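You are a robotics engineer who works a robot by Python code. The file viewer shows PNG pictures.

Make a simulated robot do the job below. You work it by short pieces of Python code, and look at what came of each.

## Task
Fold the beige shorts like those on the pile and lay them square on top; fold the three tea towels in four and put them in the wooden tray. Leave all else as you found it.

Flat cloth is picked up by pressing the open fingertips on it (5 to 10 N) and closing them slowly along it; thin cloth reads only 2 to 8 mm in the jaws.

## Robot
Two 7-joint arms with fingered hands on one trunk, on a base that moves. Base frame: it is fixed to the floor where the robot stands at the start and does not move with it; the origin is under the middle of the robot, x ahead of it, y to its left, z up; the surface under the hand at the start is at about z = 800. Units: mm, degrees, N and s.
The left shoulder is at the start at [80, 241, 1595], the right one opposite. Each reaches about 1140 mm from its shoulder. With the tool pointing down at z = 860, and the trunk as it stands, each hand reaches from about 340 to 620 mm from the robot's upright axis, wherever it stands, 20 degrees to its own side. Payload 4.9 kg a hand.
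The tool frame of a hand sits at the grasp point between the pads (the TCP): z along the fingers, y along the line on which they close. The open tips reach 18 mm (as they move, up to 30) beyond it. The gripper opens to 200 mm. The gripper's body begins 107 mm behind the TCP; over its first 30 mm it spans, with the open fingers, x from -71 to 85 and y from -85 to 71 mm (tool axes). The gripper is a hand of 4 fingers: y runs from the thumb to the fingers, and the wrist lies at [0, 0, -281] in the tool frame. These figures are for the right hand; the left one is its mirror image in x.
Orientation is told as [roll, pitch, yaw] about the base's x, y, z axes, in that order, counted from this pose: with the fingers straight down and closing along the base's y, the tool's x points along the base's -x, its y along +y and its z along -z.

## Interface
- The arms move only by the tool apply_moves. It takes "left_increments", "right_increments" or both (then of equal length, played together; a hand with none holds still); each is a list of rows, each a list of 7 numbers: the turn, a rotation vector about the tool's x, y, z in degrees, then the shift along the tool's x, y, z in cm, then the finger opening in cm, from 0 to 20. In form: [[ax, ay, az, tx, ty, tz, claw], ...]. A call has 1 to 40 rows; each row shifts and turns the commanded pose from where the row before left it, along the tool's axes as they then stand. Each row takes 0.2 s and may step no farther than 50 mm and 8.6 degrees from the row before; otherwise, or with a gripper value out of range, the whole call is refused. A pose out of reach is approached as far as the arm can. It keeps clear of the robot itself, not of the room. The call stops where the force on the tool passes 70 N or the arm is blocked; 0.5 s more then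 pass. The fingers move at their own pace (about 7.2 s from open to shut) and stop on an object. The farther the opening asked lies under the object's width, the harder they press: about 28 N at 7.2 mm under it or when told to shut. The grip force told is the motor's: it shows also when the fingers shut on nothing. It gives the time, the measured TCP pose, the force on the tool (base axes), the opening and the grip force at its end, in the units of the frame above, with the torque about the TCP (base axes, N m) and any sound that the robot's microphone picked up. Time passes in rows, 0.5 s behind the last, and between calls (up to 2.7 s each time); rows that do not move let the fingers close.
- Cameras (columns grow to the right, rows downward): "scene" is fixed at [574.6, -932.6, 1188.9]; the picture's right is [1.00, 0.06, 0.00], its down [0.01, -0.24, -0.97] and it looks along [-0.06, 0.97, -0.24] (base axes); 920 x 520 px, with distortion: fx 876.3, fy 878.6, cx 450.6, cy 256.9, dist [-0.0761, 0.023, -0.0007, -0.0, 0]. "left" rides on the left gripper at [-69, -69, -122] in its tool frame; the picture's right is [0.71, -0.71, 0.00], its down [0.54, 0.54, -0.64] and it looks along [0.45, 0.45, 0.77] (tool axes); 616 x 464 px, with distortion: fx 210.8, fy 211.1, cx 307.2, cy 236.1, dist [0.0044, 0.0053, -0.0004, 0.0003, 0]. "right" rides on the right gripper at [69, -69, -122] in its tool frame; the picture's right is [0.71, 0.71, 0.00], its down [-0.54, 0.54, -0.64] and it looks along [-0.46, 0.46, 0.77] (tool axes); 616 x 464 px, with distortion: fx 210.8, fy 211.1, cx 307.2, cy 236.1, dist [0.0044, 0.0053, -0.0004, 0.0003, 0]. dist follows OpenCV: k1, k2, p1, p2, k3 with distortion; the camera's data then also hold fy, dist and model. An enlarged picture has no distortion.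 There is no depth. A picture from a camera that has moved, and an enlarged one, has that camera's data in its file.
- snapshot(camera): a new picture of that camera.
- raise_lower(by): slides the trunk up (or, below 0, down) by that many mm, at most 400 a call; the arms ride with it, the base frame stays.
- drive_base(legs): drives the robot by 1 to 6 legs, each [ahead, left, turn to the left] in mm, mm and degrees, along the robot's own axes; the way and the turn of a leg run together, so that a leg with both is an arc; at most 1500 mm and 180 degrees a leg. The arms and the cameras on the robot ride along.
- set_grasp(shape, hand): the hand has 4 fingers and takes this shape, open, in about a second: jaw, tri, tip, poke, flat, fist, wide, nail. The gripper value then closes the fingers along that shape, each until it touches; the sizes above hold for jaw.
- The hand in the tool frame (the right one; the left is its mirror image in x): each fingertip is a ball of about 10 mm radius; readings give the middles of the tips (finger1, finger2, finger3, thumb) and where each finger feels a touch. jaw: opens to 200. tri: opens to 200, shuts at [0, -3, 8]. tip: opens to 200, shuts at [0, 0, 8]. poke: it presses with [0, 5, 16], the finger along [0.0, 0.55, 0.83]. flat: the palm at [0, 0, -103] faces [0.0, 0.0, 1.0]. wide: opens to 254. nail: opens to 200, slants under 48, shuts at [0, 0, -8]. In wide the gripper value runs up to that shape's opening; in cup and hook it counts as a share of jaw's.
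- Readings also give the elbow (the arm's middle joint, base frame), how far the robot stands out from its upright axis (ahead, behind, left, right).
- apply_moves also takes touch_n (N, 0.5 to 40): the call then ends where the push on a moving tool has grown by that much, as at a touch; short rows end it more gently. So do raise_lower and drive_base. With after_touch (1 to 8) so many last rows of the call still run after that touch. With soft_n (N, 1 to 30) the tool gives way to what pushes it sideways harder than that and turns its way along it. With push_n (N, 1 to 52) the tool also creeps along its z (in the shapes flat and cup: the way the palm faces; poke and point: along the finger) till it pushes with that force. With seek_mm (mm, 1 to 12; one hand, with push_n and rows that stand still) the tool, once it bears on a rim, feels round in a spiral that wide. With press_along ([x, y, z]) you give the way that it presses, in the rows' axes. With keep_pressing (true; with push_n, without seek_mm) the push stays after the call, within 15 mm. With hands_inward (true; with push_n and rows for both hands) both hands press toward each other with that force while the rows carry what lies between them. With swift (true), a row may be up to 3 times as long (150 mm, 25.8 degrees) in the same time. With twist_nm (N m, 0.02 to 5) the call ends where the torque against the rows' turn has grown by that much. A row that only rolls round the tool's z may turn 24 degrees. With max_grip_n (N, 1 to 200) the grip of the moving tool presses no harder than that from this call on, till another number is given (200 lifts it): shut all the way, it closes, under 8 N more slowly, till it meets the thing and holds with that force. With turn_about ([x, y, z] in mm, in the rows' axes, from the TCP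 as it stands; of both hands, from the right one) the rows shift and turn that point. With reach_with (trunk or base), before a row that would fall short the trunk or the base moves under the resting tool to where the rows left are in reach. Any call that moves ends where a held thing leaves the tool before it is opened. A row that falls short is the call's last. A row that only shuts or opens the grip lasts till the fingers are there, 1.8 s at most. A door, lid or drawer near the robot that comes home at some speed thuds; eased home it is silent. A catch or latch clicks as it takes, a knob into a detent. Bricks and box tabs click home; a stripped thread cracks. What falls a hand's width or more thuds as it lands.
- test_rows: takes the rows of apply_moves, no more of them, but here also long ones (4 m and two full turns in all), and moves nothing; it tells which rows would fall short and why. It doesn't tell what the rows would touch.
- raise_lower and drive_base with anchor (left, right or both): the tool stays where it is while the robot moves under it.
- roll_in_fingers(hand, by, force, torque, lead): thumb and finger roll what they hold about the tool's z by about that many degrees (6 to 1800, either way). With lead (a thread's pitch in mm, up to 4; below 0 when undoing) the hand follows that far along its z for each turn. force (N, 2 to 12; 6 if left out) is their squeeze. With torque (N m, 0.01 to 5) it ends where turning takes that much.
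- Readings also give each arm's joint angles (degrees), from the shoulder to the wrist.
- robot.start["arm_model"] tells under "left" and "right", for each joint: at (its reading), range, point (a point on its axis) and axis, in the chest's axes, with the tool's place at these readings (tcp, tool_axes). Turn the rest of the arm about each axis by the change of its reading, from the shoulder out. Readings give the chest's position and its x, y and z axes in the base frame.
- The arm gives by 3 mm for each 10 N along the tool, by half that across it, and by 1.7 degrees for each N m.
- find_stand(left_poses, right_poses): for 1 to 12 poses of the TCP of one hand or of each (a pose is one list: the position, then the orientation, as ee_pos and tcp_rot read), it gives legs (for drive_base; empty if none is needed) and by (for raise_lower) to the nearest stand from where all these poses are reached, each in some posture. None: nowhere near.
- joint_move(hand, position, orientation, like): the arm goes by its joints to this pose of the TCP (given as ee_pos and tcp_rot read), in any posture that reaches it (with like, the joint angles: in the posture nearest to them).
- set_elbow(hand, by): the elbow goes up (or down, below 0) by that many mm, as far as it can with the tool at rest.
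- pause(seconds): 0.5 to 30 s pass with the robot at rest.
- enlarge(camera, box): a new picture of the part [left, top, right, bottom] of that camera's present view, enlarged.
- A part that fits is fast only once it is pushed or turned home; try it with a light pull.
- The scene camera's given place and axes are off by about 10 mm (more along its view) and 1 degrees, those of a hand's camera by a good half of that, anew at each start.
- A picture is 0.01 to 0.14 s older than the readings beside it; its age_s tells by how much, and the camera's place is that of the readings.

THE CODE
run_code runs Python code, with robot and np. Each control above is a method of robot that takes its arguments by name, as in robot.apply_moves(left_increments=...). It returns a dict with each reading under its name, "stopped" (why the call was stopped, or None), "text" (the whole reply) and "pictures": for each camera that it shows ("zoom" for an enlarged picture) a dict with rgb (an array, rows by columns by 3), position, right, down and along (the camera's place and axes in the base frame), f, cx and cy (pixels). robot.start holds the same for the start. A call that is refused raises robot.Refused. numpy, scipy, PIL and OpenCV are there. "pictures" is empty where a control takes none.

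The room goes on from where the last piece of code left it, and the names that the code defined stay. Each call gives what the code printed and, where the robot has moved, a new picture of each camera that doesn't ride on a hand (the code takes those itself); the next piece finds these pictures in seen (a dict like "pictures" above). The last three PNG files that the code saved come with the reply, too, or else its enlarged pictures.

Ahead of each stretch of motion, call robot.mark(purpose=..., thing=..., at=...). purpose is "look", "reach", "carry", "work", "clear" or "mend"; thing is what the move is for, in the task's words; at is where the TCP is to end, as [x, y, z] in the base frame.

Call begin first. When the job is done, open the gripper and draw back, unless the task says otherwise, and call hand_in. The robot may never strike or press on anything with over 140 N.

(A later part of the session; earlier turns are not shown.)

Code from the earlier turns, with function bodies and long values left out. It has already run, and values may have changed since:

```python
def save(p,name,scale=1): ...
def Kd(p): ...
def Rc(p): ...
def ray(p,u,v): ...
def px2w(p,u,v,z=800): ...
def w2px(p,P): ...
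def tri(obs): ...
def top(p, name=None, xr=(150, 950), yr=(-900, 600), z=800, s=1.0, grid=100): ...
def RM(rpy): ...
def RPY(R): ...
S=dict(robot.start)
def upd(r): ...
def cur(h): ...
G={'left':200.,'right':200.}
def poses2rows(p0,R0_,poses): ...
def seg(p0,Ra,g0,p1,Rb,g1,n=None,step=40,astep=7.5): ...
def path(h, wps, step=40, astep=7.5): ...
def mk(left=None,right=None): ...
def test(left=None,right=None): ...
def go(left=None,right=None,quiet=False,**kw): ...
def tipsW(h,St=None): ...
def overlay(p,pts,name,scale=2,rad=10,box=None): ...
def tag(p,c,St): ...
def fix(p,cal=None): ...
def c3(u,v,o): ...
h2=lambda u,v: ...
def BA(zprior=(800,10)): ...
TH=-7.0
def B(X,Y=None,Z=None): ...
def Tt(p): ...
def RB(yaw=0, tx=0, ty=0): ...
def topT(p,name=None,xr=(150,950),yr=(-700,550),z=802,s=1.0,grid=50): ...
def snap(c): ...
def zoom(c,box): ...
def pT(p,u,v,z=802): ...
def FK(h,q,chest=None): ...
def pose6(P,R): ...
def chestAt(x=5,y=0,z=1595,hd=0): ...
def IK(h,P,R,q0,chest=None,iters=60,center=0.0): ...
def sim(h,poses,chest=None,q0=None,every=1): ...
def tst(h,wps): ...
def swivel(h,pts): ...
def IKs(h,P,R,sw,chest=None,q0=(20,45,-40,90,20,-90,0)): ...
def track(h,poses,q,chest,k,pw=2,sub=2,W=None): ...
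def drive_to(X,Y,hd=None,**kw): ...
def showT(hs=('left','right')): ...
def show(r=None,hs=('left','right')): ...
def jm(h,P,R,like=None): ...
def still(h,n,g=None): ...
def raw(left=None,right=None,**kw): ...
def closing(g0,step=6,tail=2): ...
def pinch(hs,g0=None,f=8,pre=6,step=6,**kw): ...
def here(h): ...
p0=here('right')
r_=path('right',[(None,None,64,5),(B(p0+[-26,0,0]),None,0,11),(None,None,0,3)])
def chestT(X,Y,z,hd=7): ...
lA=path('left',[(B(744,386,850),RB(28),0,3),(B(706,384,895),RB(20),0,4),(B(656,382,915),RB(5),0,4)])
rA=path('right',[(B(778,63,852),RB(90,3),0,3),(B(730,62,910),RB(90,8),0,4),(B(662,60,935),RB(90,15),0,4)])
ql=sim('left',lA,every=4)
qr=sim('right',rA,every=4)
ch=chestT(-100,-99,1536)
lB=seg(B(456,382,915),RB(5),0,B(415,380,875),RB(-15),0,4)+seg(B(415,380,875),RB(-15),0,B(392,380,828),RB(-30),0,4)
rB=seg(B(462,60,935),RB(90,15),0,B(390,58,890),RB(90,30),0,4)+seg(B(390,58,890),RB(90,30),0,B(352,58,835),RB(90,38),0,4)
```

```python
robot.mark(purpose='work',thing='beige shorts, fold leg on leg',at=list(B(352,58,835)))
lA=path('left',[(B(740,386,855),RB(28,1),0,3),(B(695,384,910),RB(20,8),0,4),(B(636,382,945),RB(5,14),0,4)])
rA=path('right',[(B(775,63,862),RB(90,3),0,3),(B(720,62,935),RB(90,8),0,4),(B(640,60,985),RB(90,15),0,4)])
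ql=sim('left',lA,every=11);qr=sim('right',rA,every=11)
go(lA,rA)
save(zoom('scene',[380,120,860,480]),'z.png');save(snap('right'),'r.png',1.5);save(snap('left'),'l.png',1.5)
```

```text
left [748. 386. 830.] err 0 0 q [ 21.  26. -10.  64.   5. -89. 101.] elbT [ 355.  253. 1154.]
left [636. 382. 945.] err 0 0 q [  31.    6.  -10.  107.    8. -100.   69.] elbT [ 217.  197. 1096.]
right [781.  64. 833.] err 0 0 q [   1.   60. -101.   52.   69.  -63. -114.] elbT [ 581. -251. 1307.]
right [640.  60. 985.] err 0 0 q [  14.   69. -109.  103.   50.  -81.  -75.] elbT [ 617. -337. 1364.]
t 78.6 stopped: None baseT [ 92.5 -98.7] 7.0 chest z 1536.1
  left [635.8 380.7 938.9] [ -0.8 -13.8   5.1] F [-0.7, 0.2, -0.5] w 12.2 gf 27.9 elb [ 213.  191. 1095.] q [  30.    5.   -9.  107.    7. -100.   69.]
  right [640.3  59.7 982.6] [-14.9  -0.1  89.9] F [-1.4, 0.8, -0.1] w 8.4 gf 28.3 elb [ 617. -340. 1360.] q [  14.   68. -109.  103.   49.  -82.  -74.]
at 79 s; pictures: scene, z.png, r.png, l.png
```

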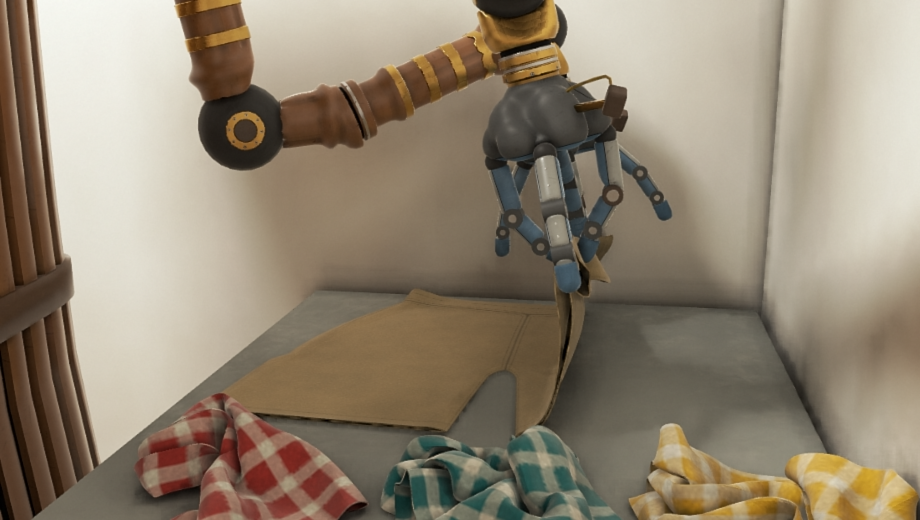

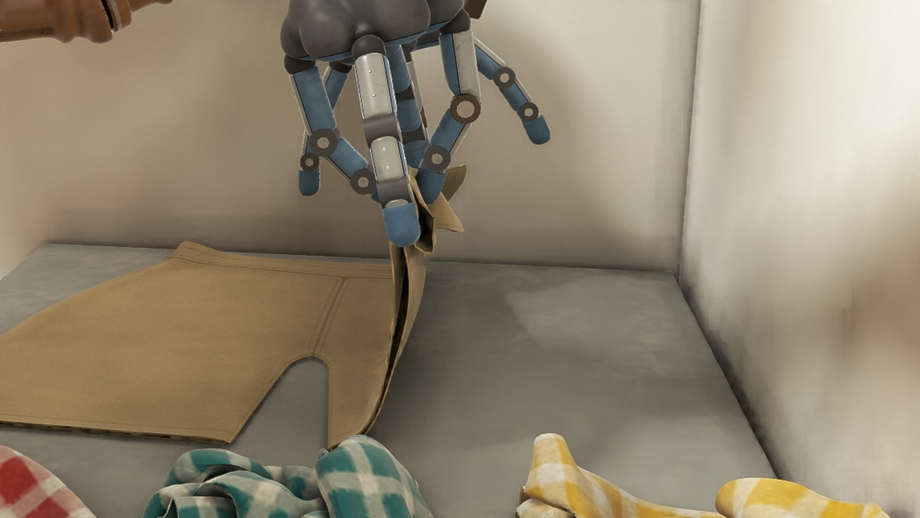

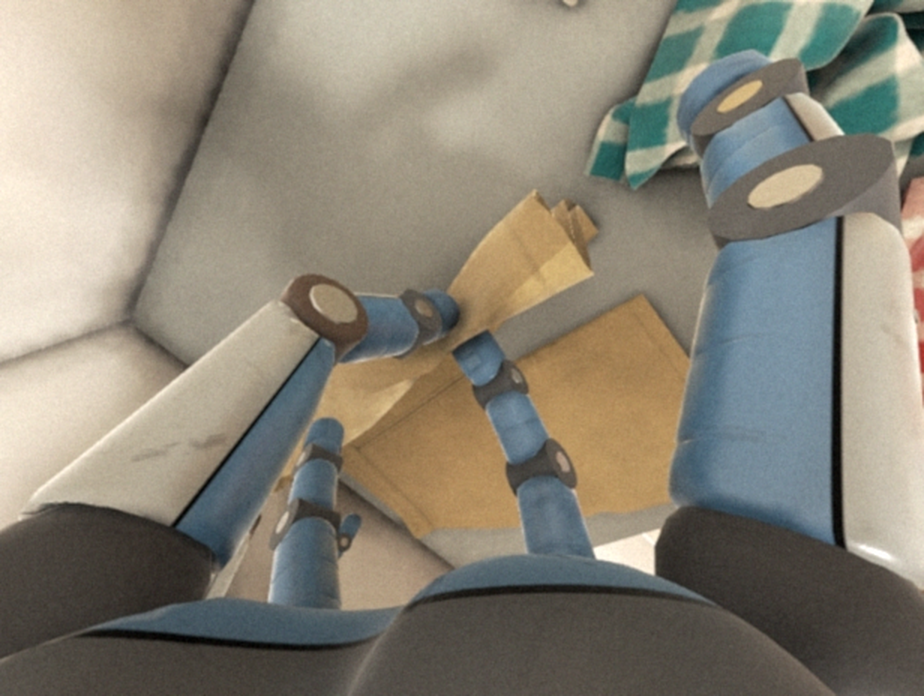

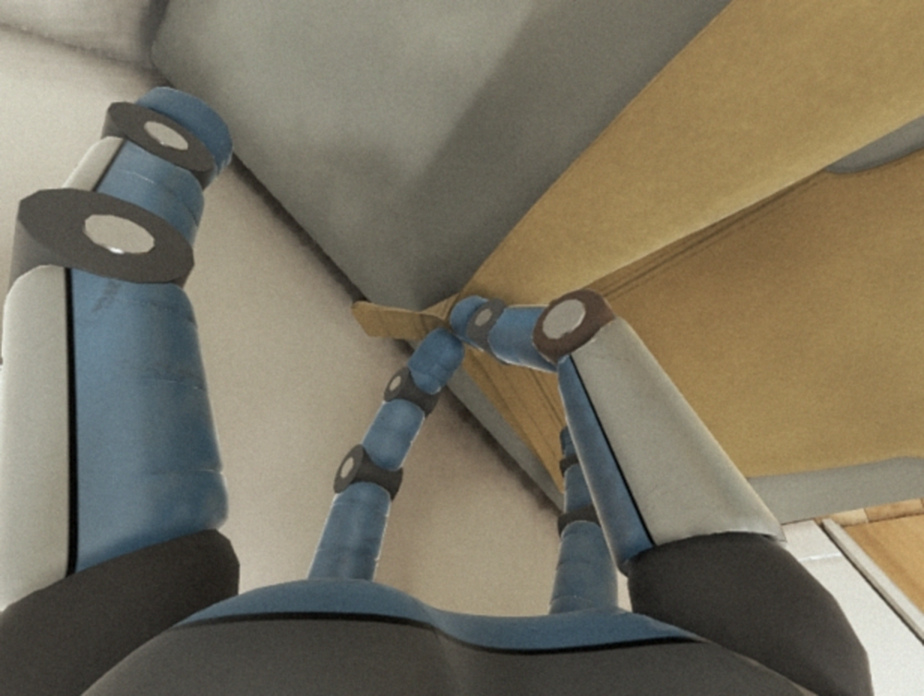

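```python
drive_to(-68,-99)
if S['stopped'] is None:
    lB=path('left',[(B(430,381,895),RB(-12,8),0,4),(B(405,380,855),RB(-22,3),0,3)])
    rB=path('right',[(B(410,58,925),RB(90,28),0,4),(B(368,57,870),RB(90,36),0,3)])
    sim('left',lB,every=11);sim('right',rB,every=11)
    go(lB,rB)
save(zoom('scene',[180,200,640,480]),'z.png');pr6=snap('right');pl6=snap('left');save(pr6,'r.png',1.5);save(pl6,'l.png',1.5)
```

```text
t 81.5 stopped: None baseT [ -65.8 -102.9] 7.0 chest z 1536.2
  left [473.4 379.6 939.1] [ -0.8 -13.8   5.1] F [0.3, -1.9, 1.1] w 12.2 gf 28.6 elb [  51.  191. 1095.] q [  30.    5.   -9.  107.    7. -100.   69.]
  right [477.7  58.7 982.9] [-14.7   0.   89.9] F [-1.0, 1.1, 0.0] w 8.4 gf 28.1 elb [ 455. -342. 1360.] q [  14.   68. -109.  103.   50.  -82.  -74.]
left [463. 380. 928.] err 0 0 q [  30.    5.   -9.  106.    6. -100.   64.] elbT [  49.  192. 1094.]
left [405. 380. 855.] err 0 0 q [ 32.   2. -10. 100.   2. -99.  39.] elbT [  30.  179. 1090.]
right [461.  58. 968.] err 0 0 q [  13.   67. -111.  104.   44.  -82.  -71.] elbT [ 449. -333. 1350.]
right [368.  57. 870.] err 0 0 q [   2.   57. -125.  102.   18.  -92.  -49.] elbT [ 397. -266. 1271.]
t 83.3 stopped: None baseT [ -65.4 -102.9] 7.0 chest z 1536.2
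  left [405.5 380.3 855.2] [  1.2  -2.7 -21.9] F [-0.7, -0.6, 1.0] w 12.0 gf 27.8 elb [  29.  175. 1090.] q [  31.    2.   -9.  101.    2. -100.   39.]
  right [368.   57.7 870.3] [-36.   -0.2  90.1] F [-1.8, 2.7, 0.4] w 8.4 gf 28.4 elb [ 397. -270. 1267.] q [   3.   56. -125.  102.   18.  -92.  -50.]
at 84 s; pictures: scene, z.png, r.png, l.png
```

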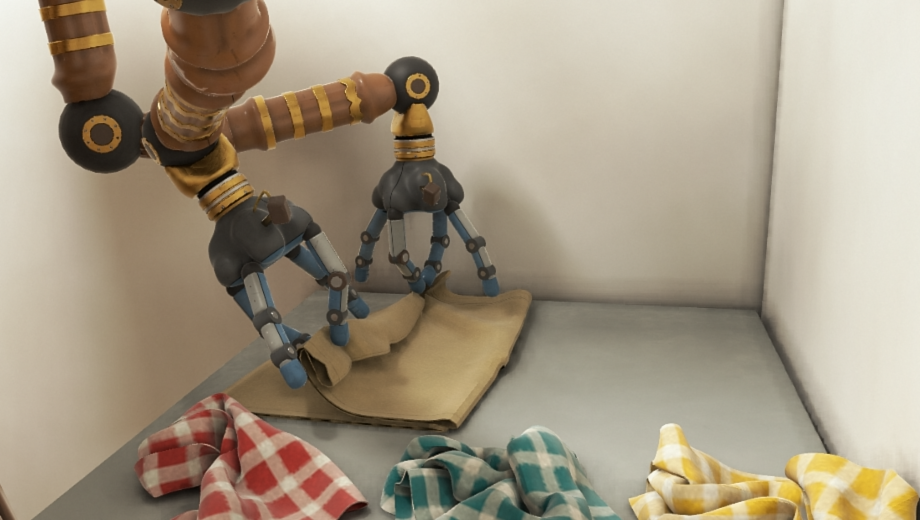

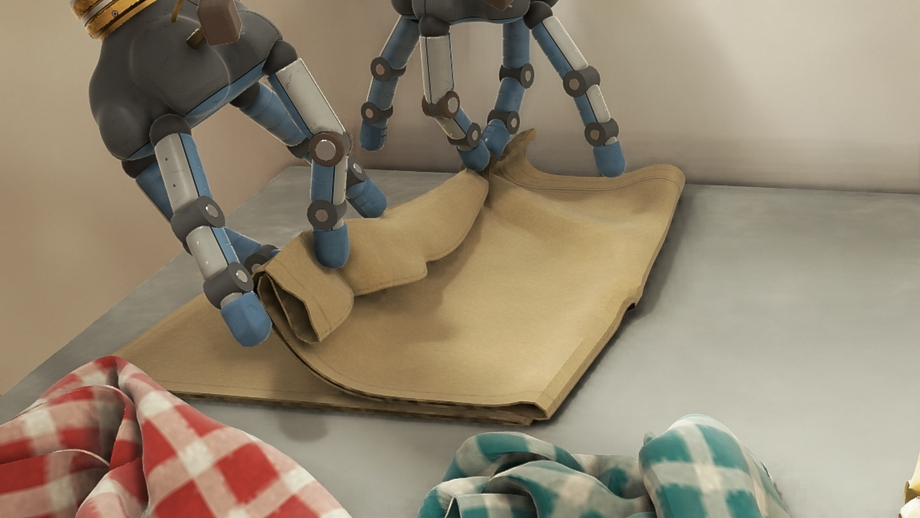

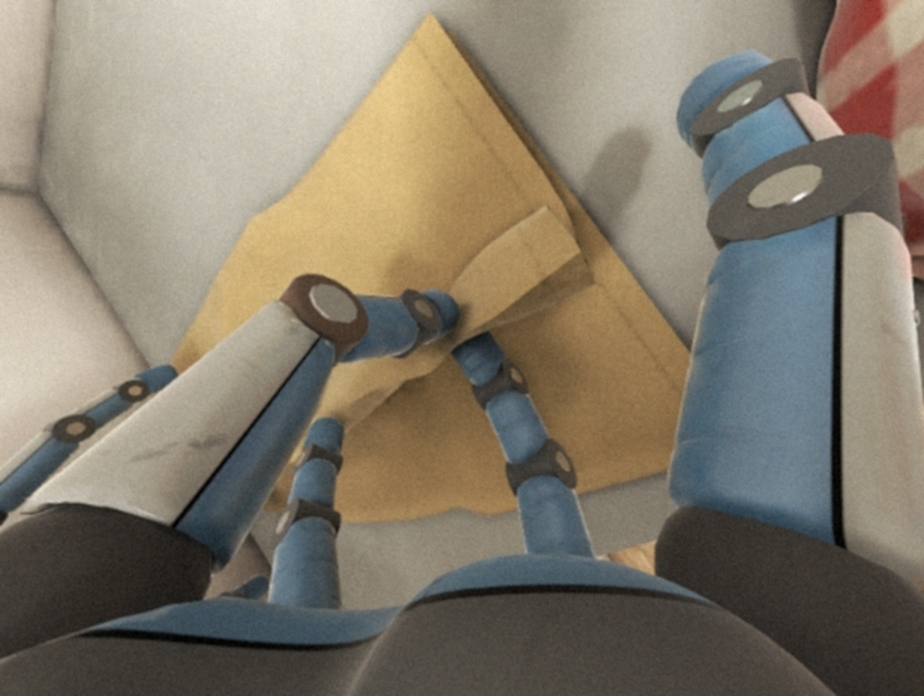

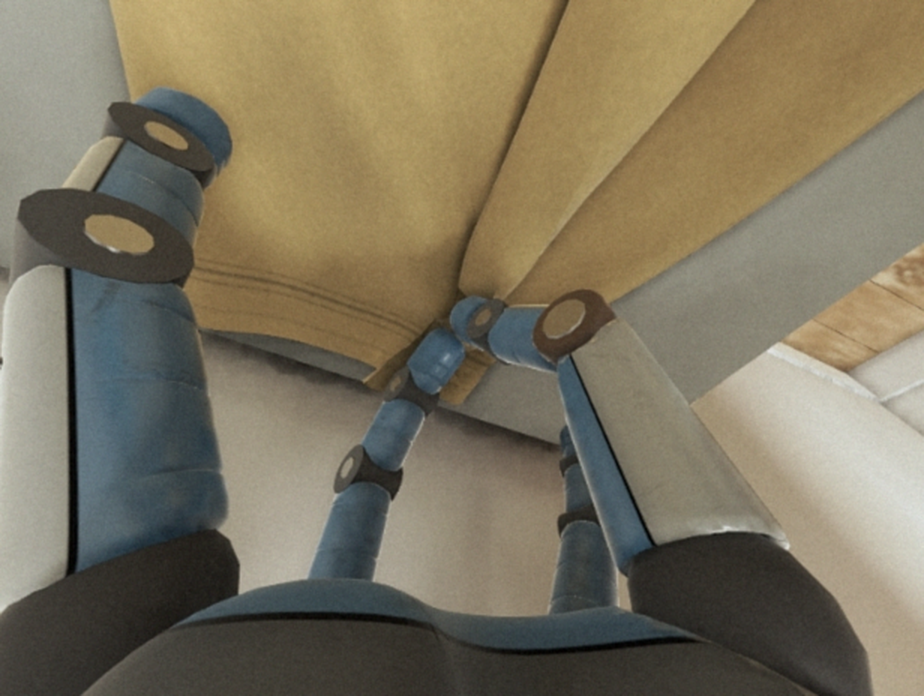

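```python
lB=path('left',[(B(391,373,834),RB(-28,0),0,4)])
rB=path('right',[(B(341,48,834),RB(90,42),0,4)])
go(lB,rB)
save(zoom('scene',[180,240,580,480]),'z0.png')
robot.mark(purpose='clear',thing='beige shorts',at=list(B(280,48,920)))
lC=path('left',[(B(391,373,836),None,50,6),(B(375,365,880),RB(-28,5),60,5),(B(360,350,925),RB(-28,10),60,3)])
rC=path('right',[(B(347,48,843),None,36,6),(B(300,48,868),RB(90,42),40,5),(B(262,48,925),RB(90,35),60,3)])
sim('left',lC,every=20);sim('right',rC,every=20)
go(lC,rC)
save(zoom('scene',[180,240,580,480]),'z.png');pr7=snap('right');pl7=snap('left');save(pr7,'r.png',1.5)
```

```text
t 85.8 stopped: None baseT [ -65.4 -102.9] 7.0 chest z 1536.1
  left [391.3 373.  834. ] [ -0.2   0.1 -27.9] F [-0.9, -2.0, -0.6] w 12.0 gf 28.1 elb [  26.  172. 1090.] q [  31.    1.   -9.   98.    0. -100.   33.]
  right [341.5  47.7 833.7] [-41.9  -0.1  90.1] F [-0.9, 4.0, 0.6] w 8.4 gf 28.1 elb [ 367. -251. 1238.] q [  -1.   52. -128.   98.   11.  -96.  -44.]
left [391. 373. 834.] err 0 0 q [ 31.   2.  -9.  98.   0. -99.  34.] elbT [  28.  176. 1090.]
left [360. 350. 925.] err 0 0 q [  33.   -7.   -7.  119.    4. -103.   31.] elbT [ -25.  136. 1087.]
right [342.  48. 835.] err 0 0 q [  -1.   52. -129.   98.   11.  -95.  -45.] elbT [ 369. -250. 1240.]
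right [262.  48. 925.] err 0 0 q [  -0.   52. -123.  114.   18. -107.  -46.] elbT [ 374. -251. 1245.]
t 89.8 stopped: None baseT [ -65.4 -102.9] 7.0 chest z 1535.6
  left [359.2 351.  924.7] [  5.   -9.  -28.4] F [0.4, -1.0, 0.7] w 59.2 gf 0.0 elb [ -28.  132. 1087.] q [  32.   -8.   -7.  120.    5. -103.   30.]
  right [260.8  48.  924.2] [-35.1   0.3  89.9] F [-2.2, 2.0, 0.1] w 59.8 gf 0.1 elb [ 373. -248. 1244.] q [  -1.   52. -123.  114.   18. -108.  -45.]
at 90 s; pictures: scene, z0.png, z.png, r.png
```

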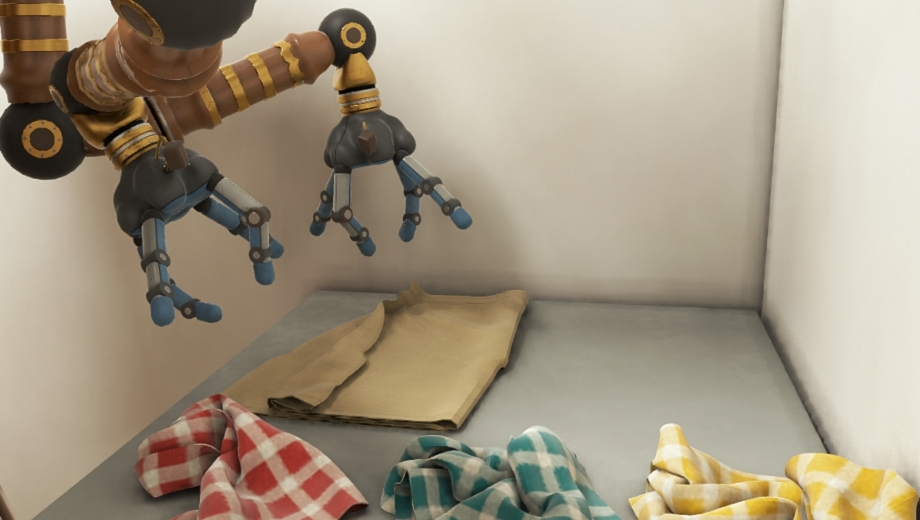

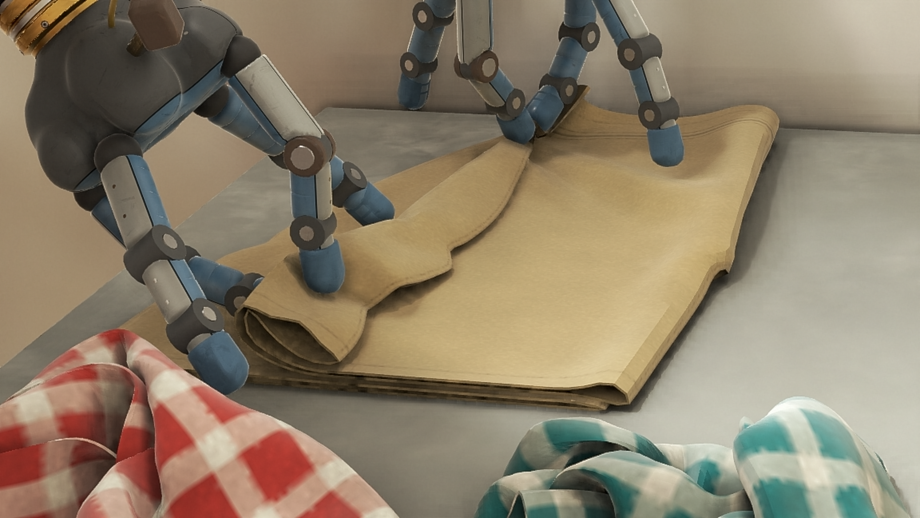

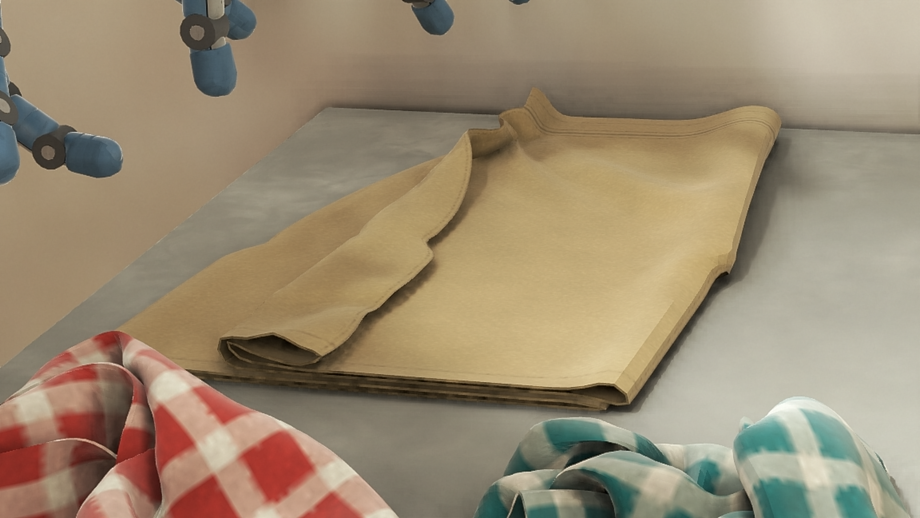

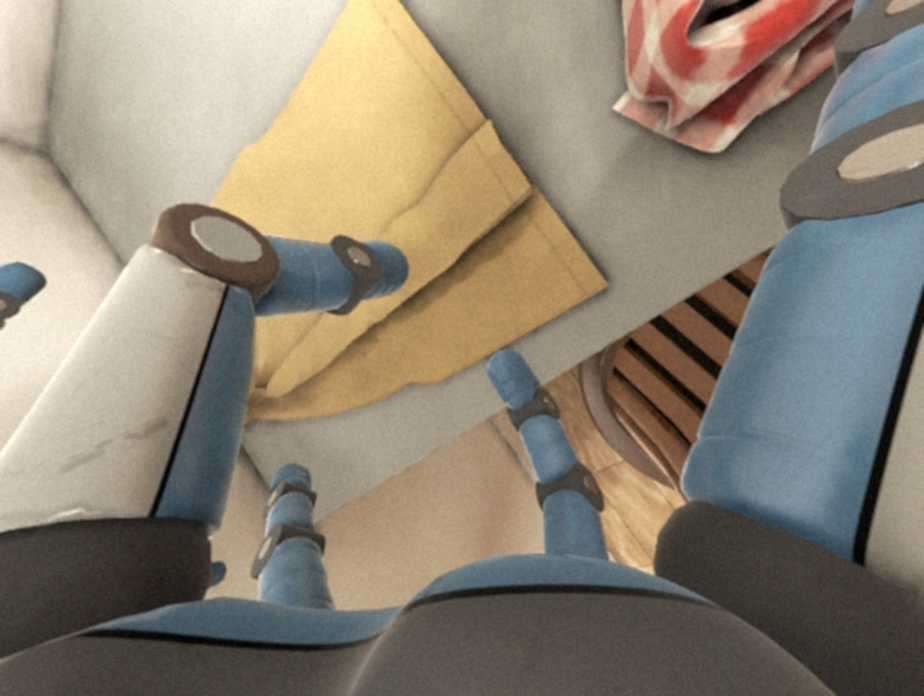

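```python
topT(pr7,'a.png',xr=(180,620),yr=(-100,500),s=2,z=812);topT(pl7,'b.png',xr=(180,620),yr=(-100,500),s=2,z=812);save(pl7,'l.png',1.5)
```

```text
at 90 s; pictures: a.png, b.png, l.png
```

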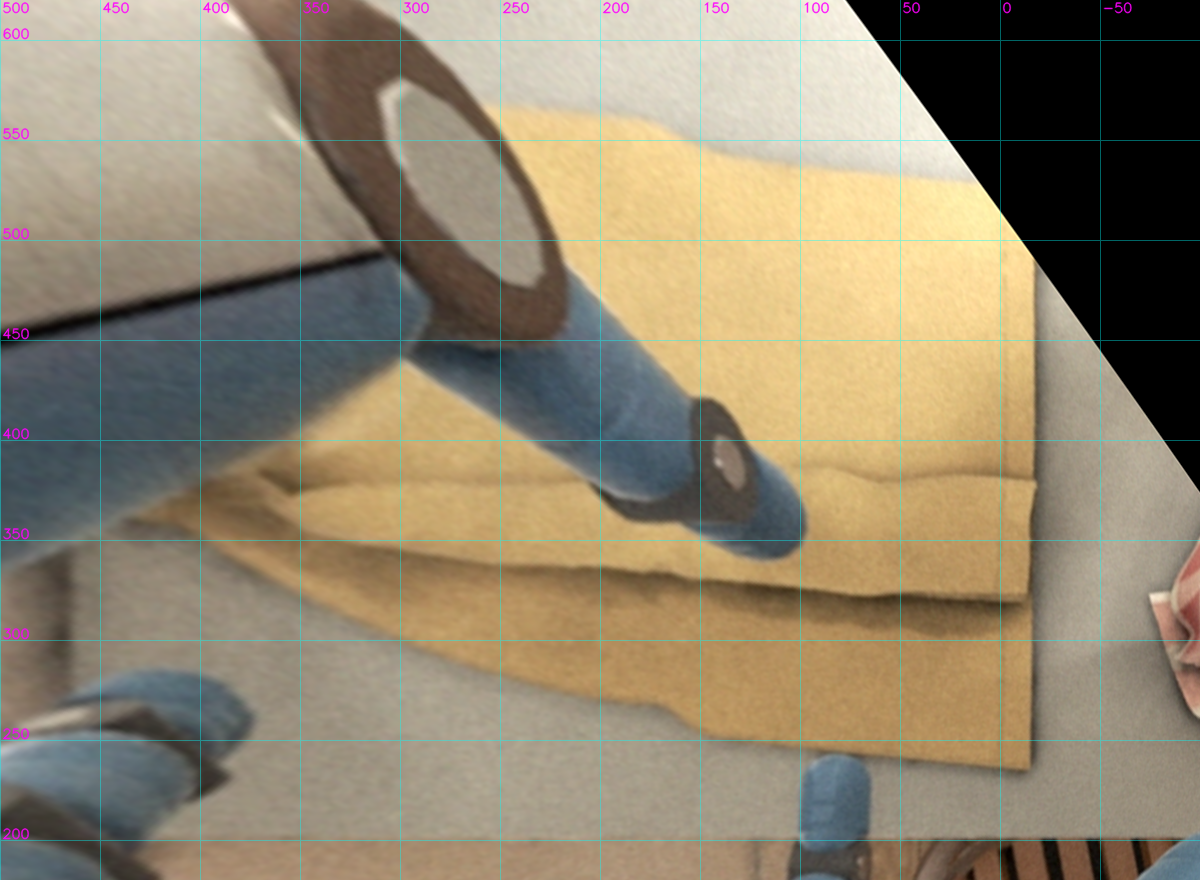

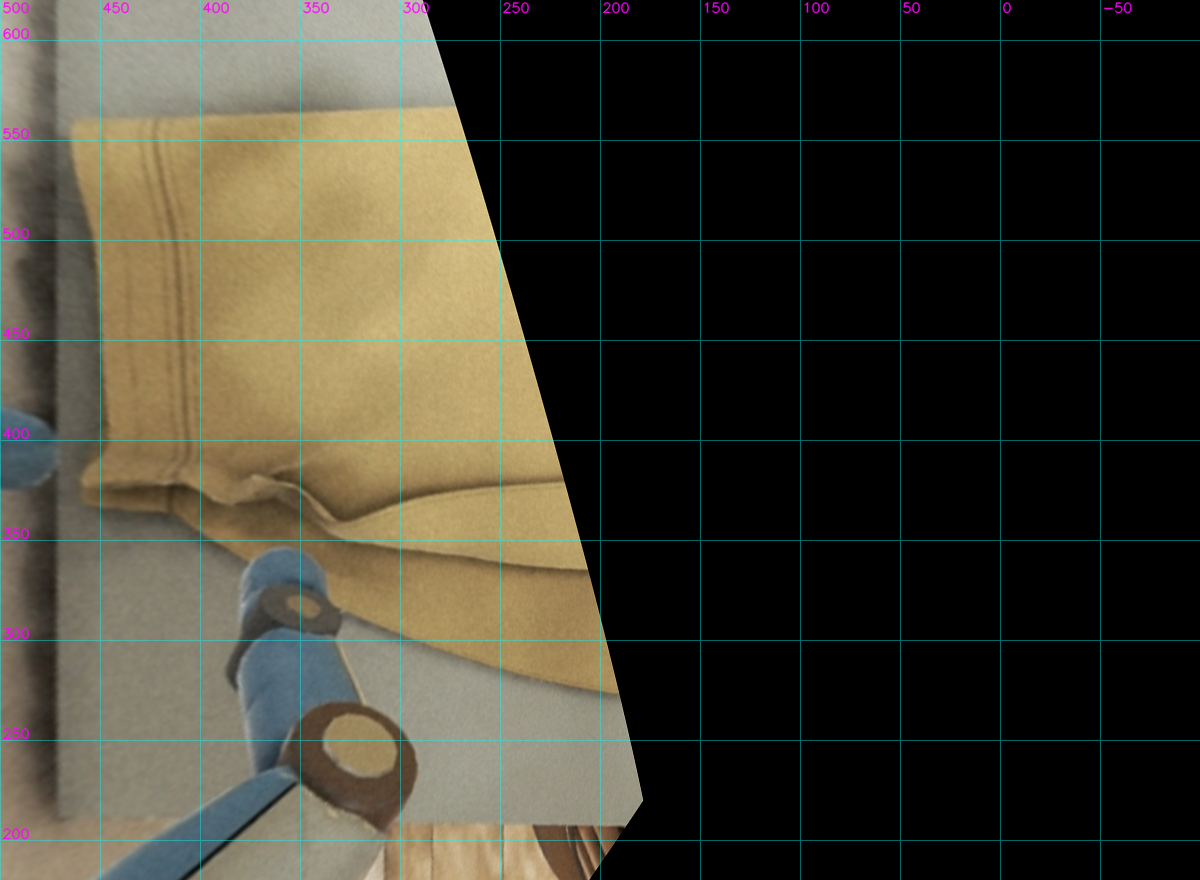

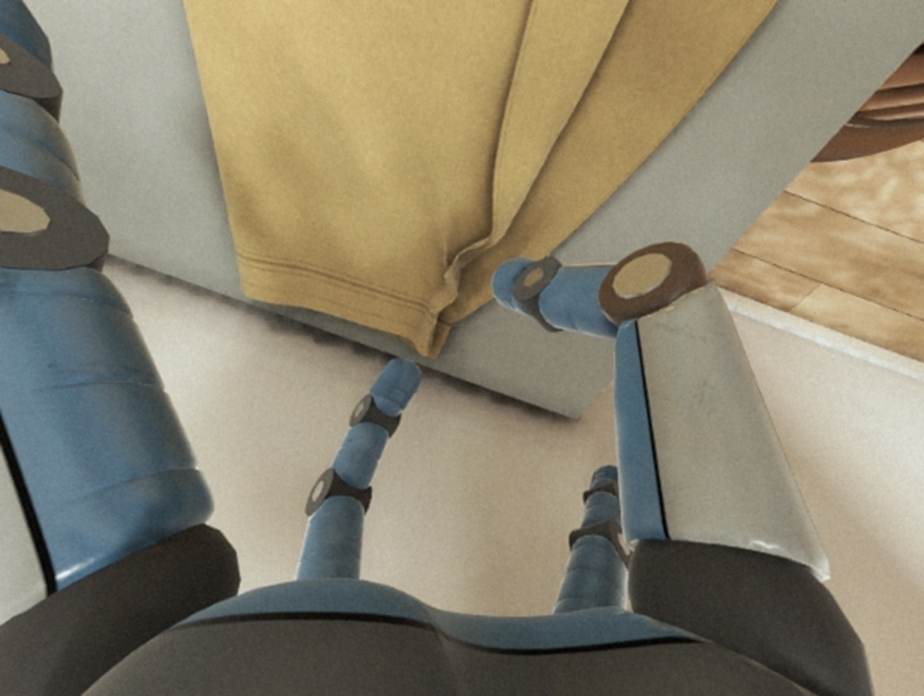

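```python
def tcp_for(h,tipT,R,off): # TCP (base) so that tool-frame offset lies at table point
    return B(tipT)-R@np.array(off,float)
Rb=RB(90,-20);off=[0,-45,8]
robot.mark(purpose='mend',thing='beige shorts, brush the turned edge open',at=list(tcp_for('right',[240,105,818],Rb,off)))
r_=path('right',[(tcp_for('right',[412,105,865],Rb,off),Rb,70),(tcp_for('right',[408,105,817],Rb,off),Rb,70,3),
   (tcp_for('right',[240,105,817.5],Rb,off),Rb,70,14),(tcp_for('right',[225,105,900],Rb,off),Rb,70,3)])
sim('right',r_,every=6);print(len(r_))
t=test(right=r_)
if 'every row' in t['text']: go(right=r_)
save(zoom('scene',[180,240,580,480]),'z.png');pr7=snap('right');save(pr7,'r.png',1.5)
```

```text
right [275.  55. 920.] err 0 0 q [   3.   54. -120.  113.   23. -101.  -50.] elbT [ 385. -268. 1254.]
right [358.  98. 892.] err 0 0 q [   9.   55. -102.   87.   68.  -78.  -91.] elbT [ 402. -303. 1271.]
right [344. 105. 840.] err 0 0 q [   6.   51. -100.   75.   73.  -75. -100.] elbT [ 381. -279. 1248.]
right [272. 105. 840.] err 0 0 q [   7.   48. -104.   84.   69.  -75.  -91.] elbT [ 368. -290. 1232.]
right [200. 105. 840.] err 0 0 q [   7.   46. -107.   91.   65.  -75.  -82.] elbT [ 353. -291. 1216.]
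right [185. 105. 923.] err 0 0 q [   8.   49. -105.  102.   67.  -81.  -75.] elbT [ 374. -296. 1237.]
28
every row is in reach
right fingertips at the last pose, as now bent (base frame): [[184.0, -63.0, 935.0], [157.0, 87.0, 929.0], [220.0, 226.0, 935.0], [232.0, 77.0, 902.0]]
t 96.3 stopped: None baseT [ -65.4 -102.9] 7.0 chest z 1536.3
  right [185.5 104.7 922.9] [19.9  0.  89.9] F [-0.9, -0.7, 1.6] w 69.8 gf 0.0 elb [ 370. -299. 1232.] q [   8.   48. -104.  102.   66.  -82.  -74.]
at 96 s; pictures: scene, z.png, r.png
```

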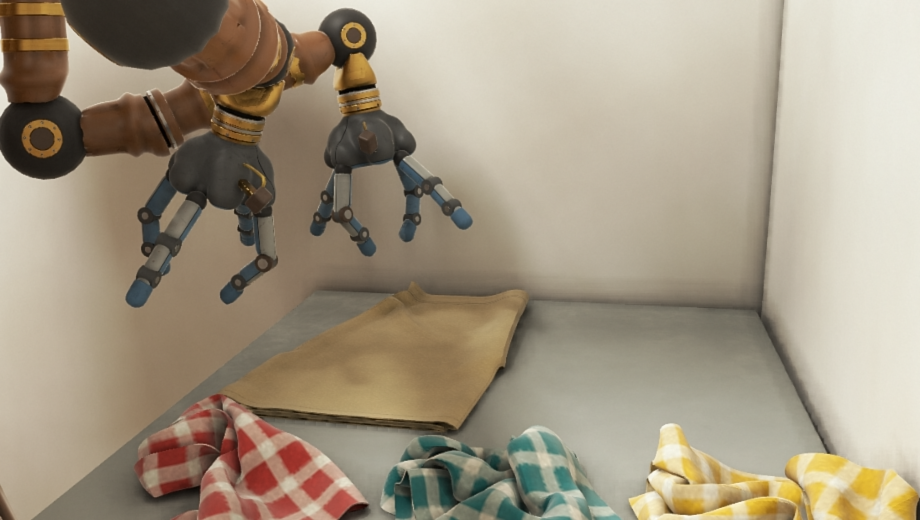

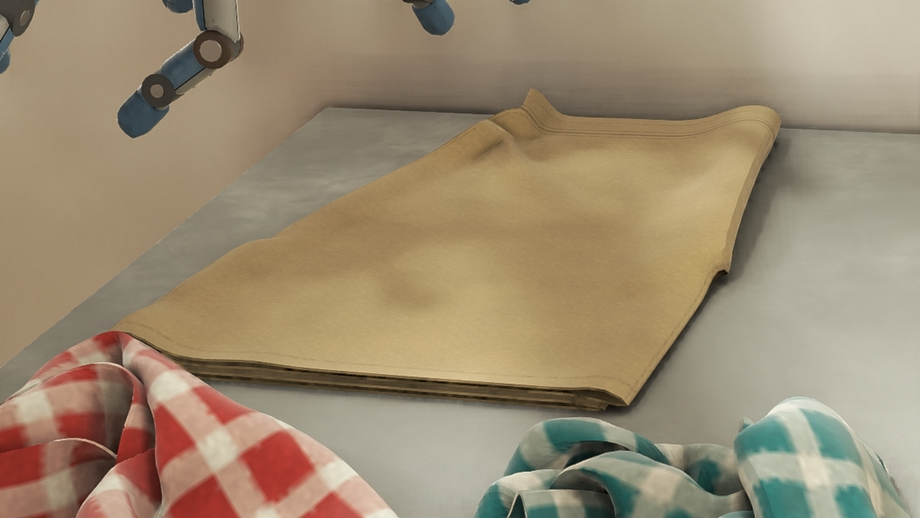

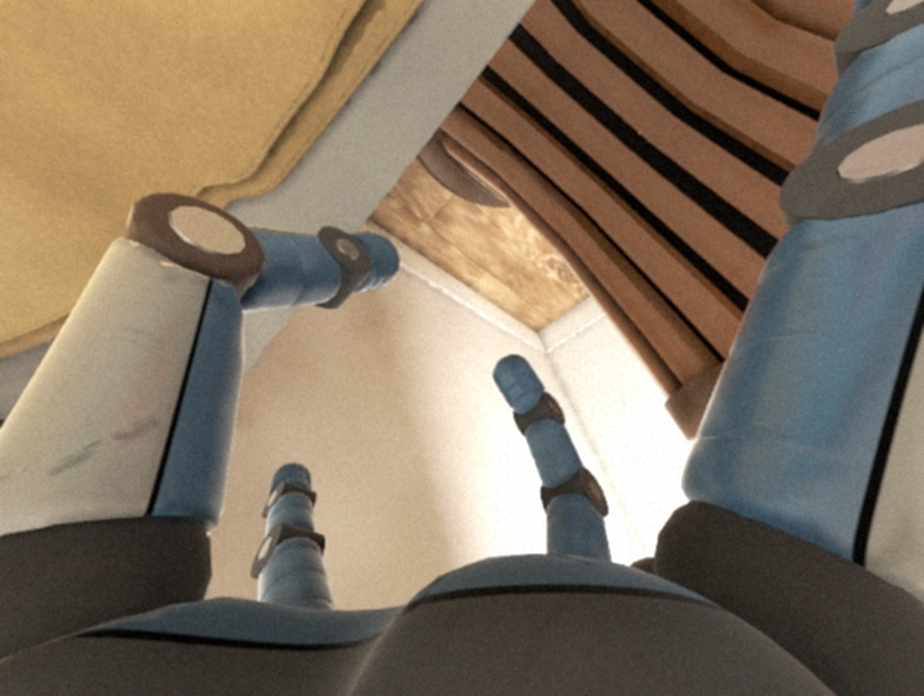

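```python
print('floor corner behind',pT(pr7,538/1.5,332/1.5,0))
robot.mark(purpose='reach',thing='beige shorts, waist',at=list(B(437,387,824)))
l_=path('left',[(B(430,378,885),RB(0),80,7),(B(437,387,836),RB(0),80,3)])
r_=path('right',[(B(215,130,1000),RB(15),70,10)])
sim('left',l_,every=20);sim('right',r_,every=20)
t=test(l_,r_)
if 'every row' in t['text']: go(l_,r_)
pr8=snap('right');pl8=snap('left');save(pr8,'r.png',1.5);save(pl8,'l.png',1.5);topT(pr8,'a.png',xr=(180,620),yr=(-100,500),s=2,z=812)
```

```text
floor corner behind [-1226.9   483.      0. ]
left [370. 355. 919.] err 0 0 q [  32.   -5.   -8.  116.    3. -103.   36.] elbT [ -15.  144. 1087.]
left [437. 387. 836.] err 0 0 q [ 30.   8. -10.  91.   1. -98.  64.] elbT [  66.  202. 1098.]
right [188. 107. 931.] err 0 0 q [   9.   48. -104.  104.   63.  -83.  -66.] elbT [ 368. -302. 1230.]
right [ 215.  130. 1000.] err 0 0 q [   2.   42.  -91.  111.   43. -105.    6.] elbT [ 332. -260. 1202.]
every row is in reach
left fingertips at the last pose, as now bent (base frame): [[625.0, 312.0, 848.0], [485.0, 369.0, 828.0], [336.0, 349.0, 849.0], [475.0, 290.0, 828.0]]
right fingertips at the last pose, as now bent (base frame): [[86.0, 83.0, 1013.0], [223.0, 146.0, 992.0], [374.0, 123.0, 1013.0], [236.0, 58.0, 992.0]]
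t 98.9 stopped: None baseT [ -65.5 -102.8] 7.0 chest z 1536.2
  left [437.  385.9 835.8] [-0.2  0.3 -0.3] F [-0.6, 0.1, 0.1] w 80.0 gf 0.0 elb [  65.  198. 1098.] q [ 29.   7.  -9.  92.   1. -99.  63.]
  right [ 214.8  129.8 1000.3] [ 0.2  0.  14.9] F [0.1, 0.5, 0.8] w 69.8 gf 0.0 elb [ 348. -259. 1216.] q [   1.   45.  -93.  112.   46. -103.    9.]
at 99 s; pictures: scene, r.png, l.png, a.png
```

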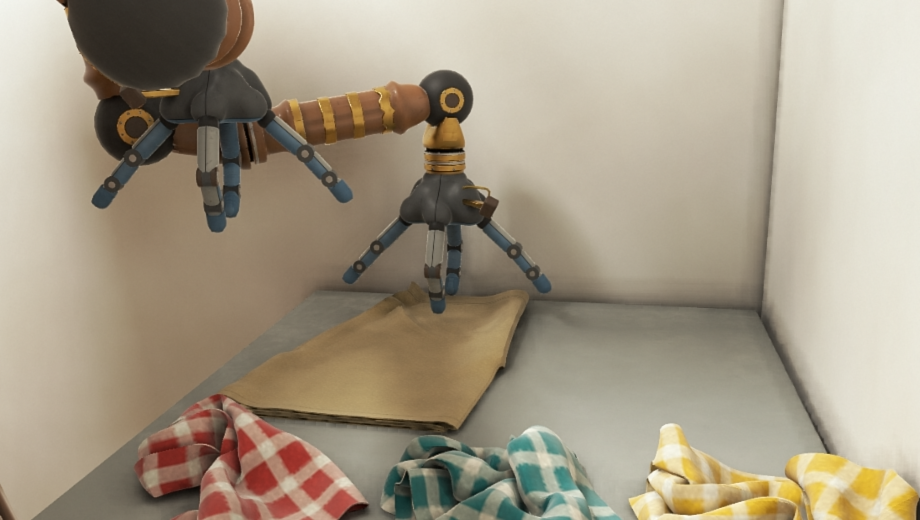

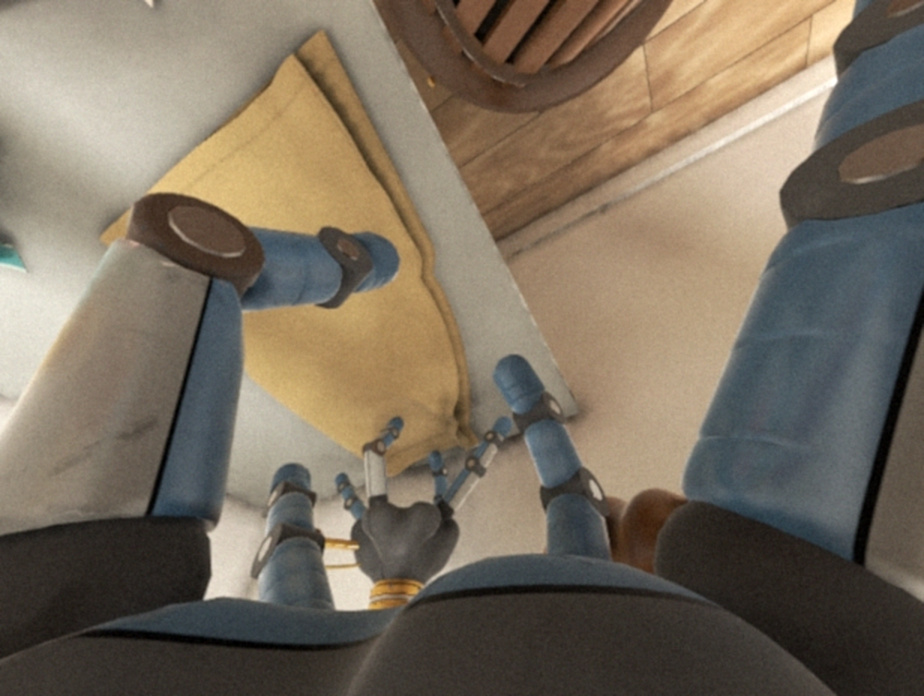

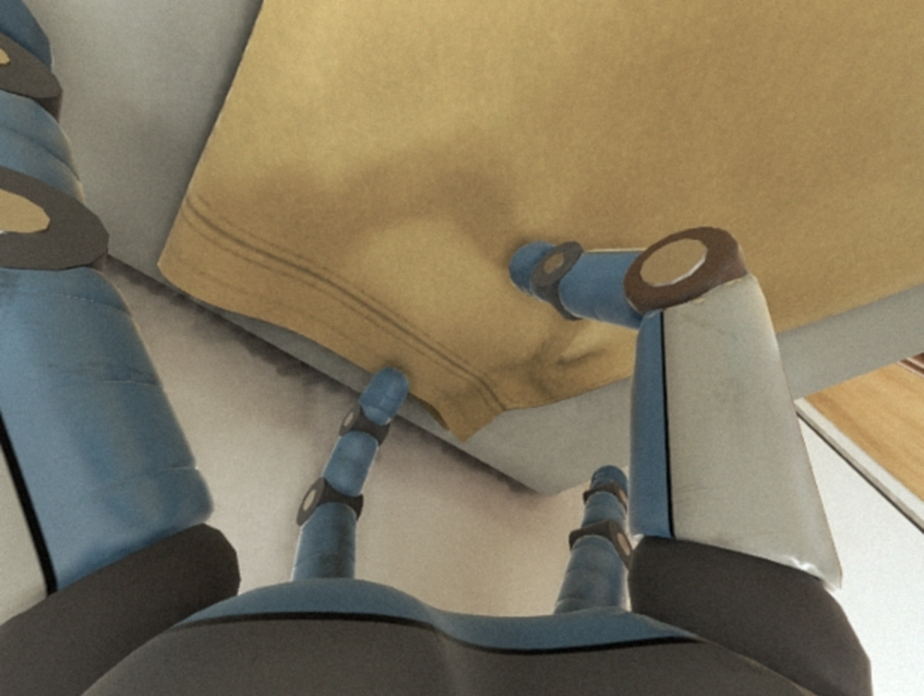

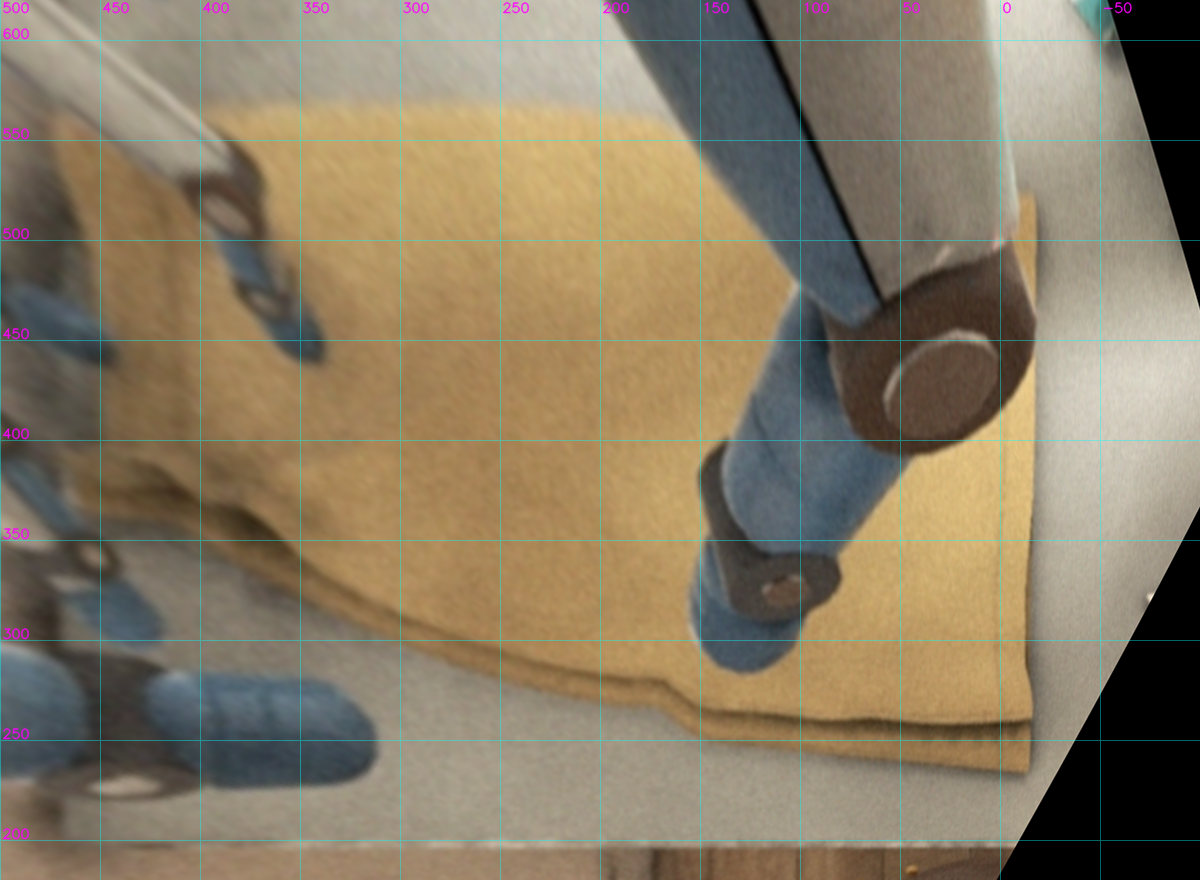

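```python
robot.mark(purpose='work',thing='beige shorts, pinch the waist',at=list(B(437,386,822)))
r=raw(still('left',8,80)+still('left',3,0),push_n=9);print(S['left_fingertips'])
save(snap('left'),'l.png',1.5);save(zoom('scene',[330,200,570,380]),'z.png');save(zoom('right',[200,240,380,375]),'r.png',1.3)
```

```text
t 105.0 stopped: None baseT [ -65.4 -102.9] 7.0 chest z 1535.7
  left [436.8 386.7 818.9] [ 0.   0.2 -0.3] F [-1.9, 0.0, 7.9] w 21.8 gf 28.4 elb [  63.  201. 1097.] q [ 33.   7. -14.  89.   2. -96.  64.]
[[-115.7, -0.4, 6.2], [0.6, 17.5, 3.1], [117.0, 0.1, 4.9], [0.0, -4.8, 4.1]]
at 105 s; pictures: scene, l.png, z.png, r.png
```

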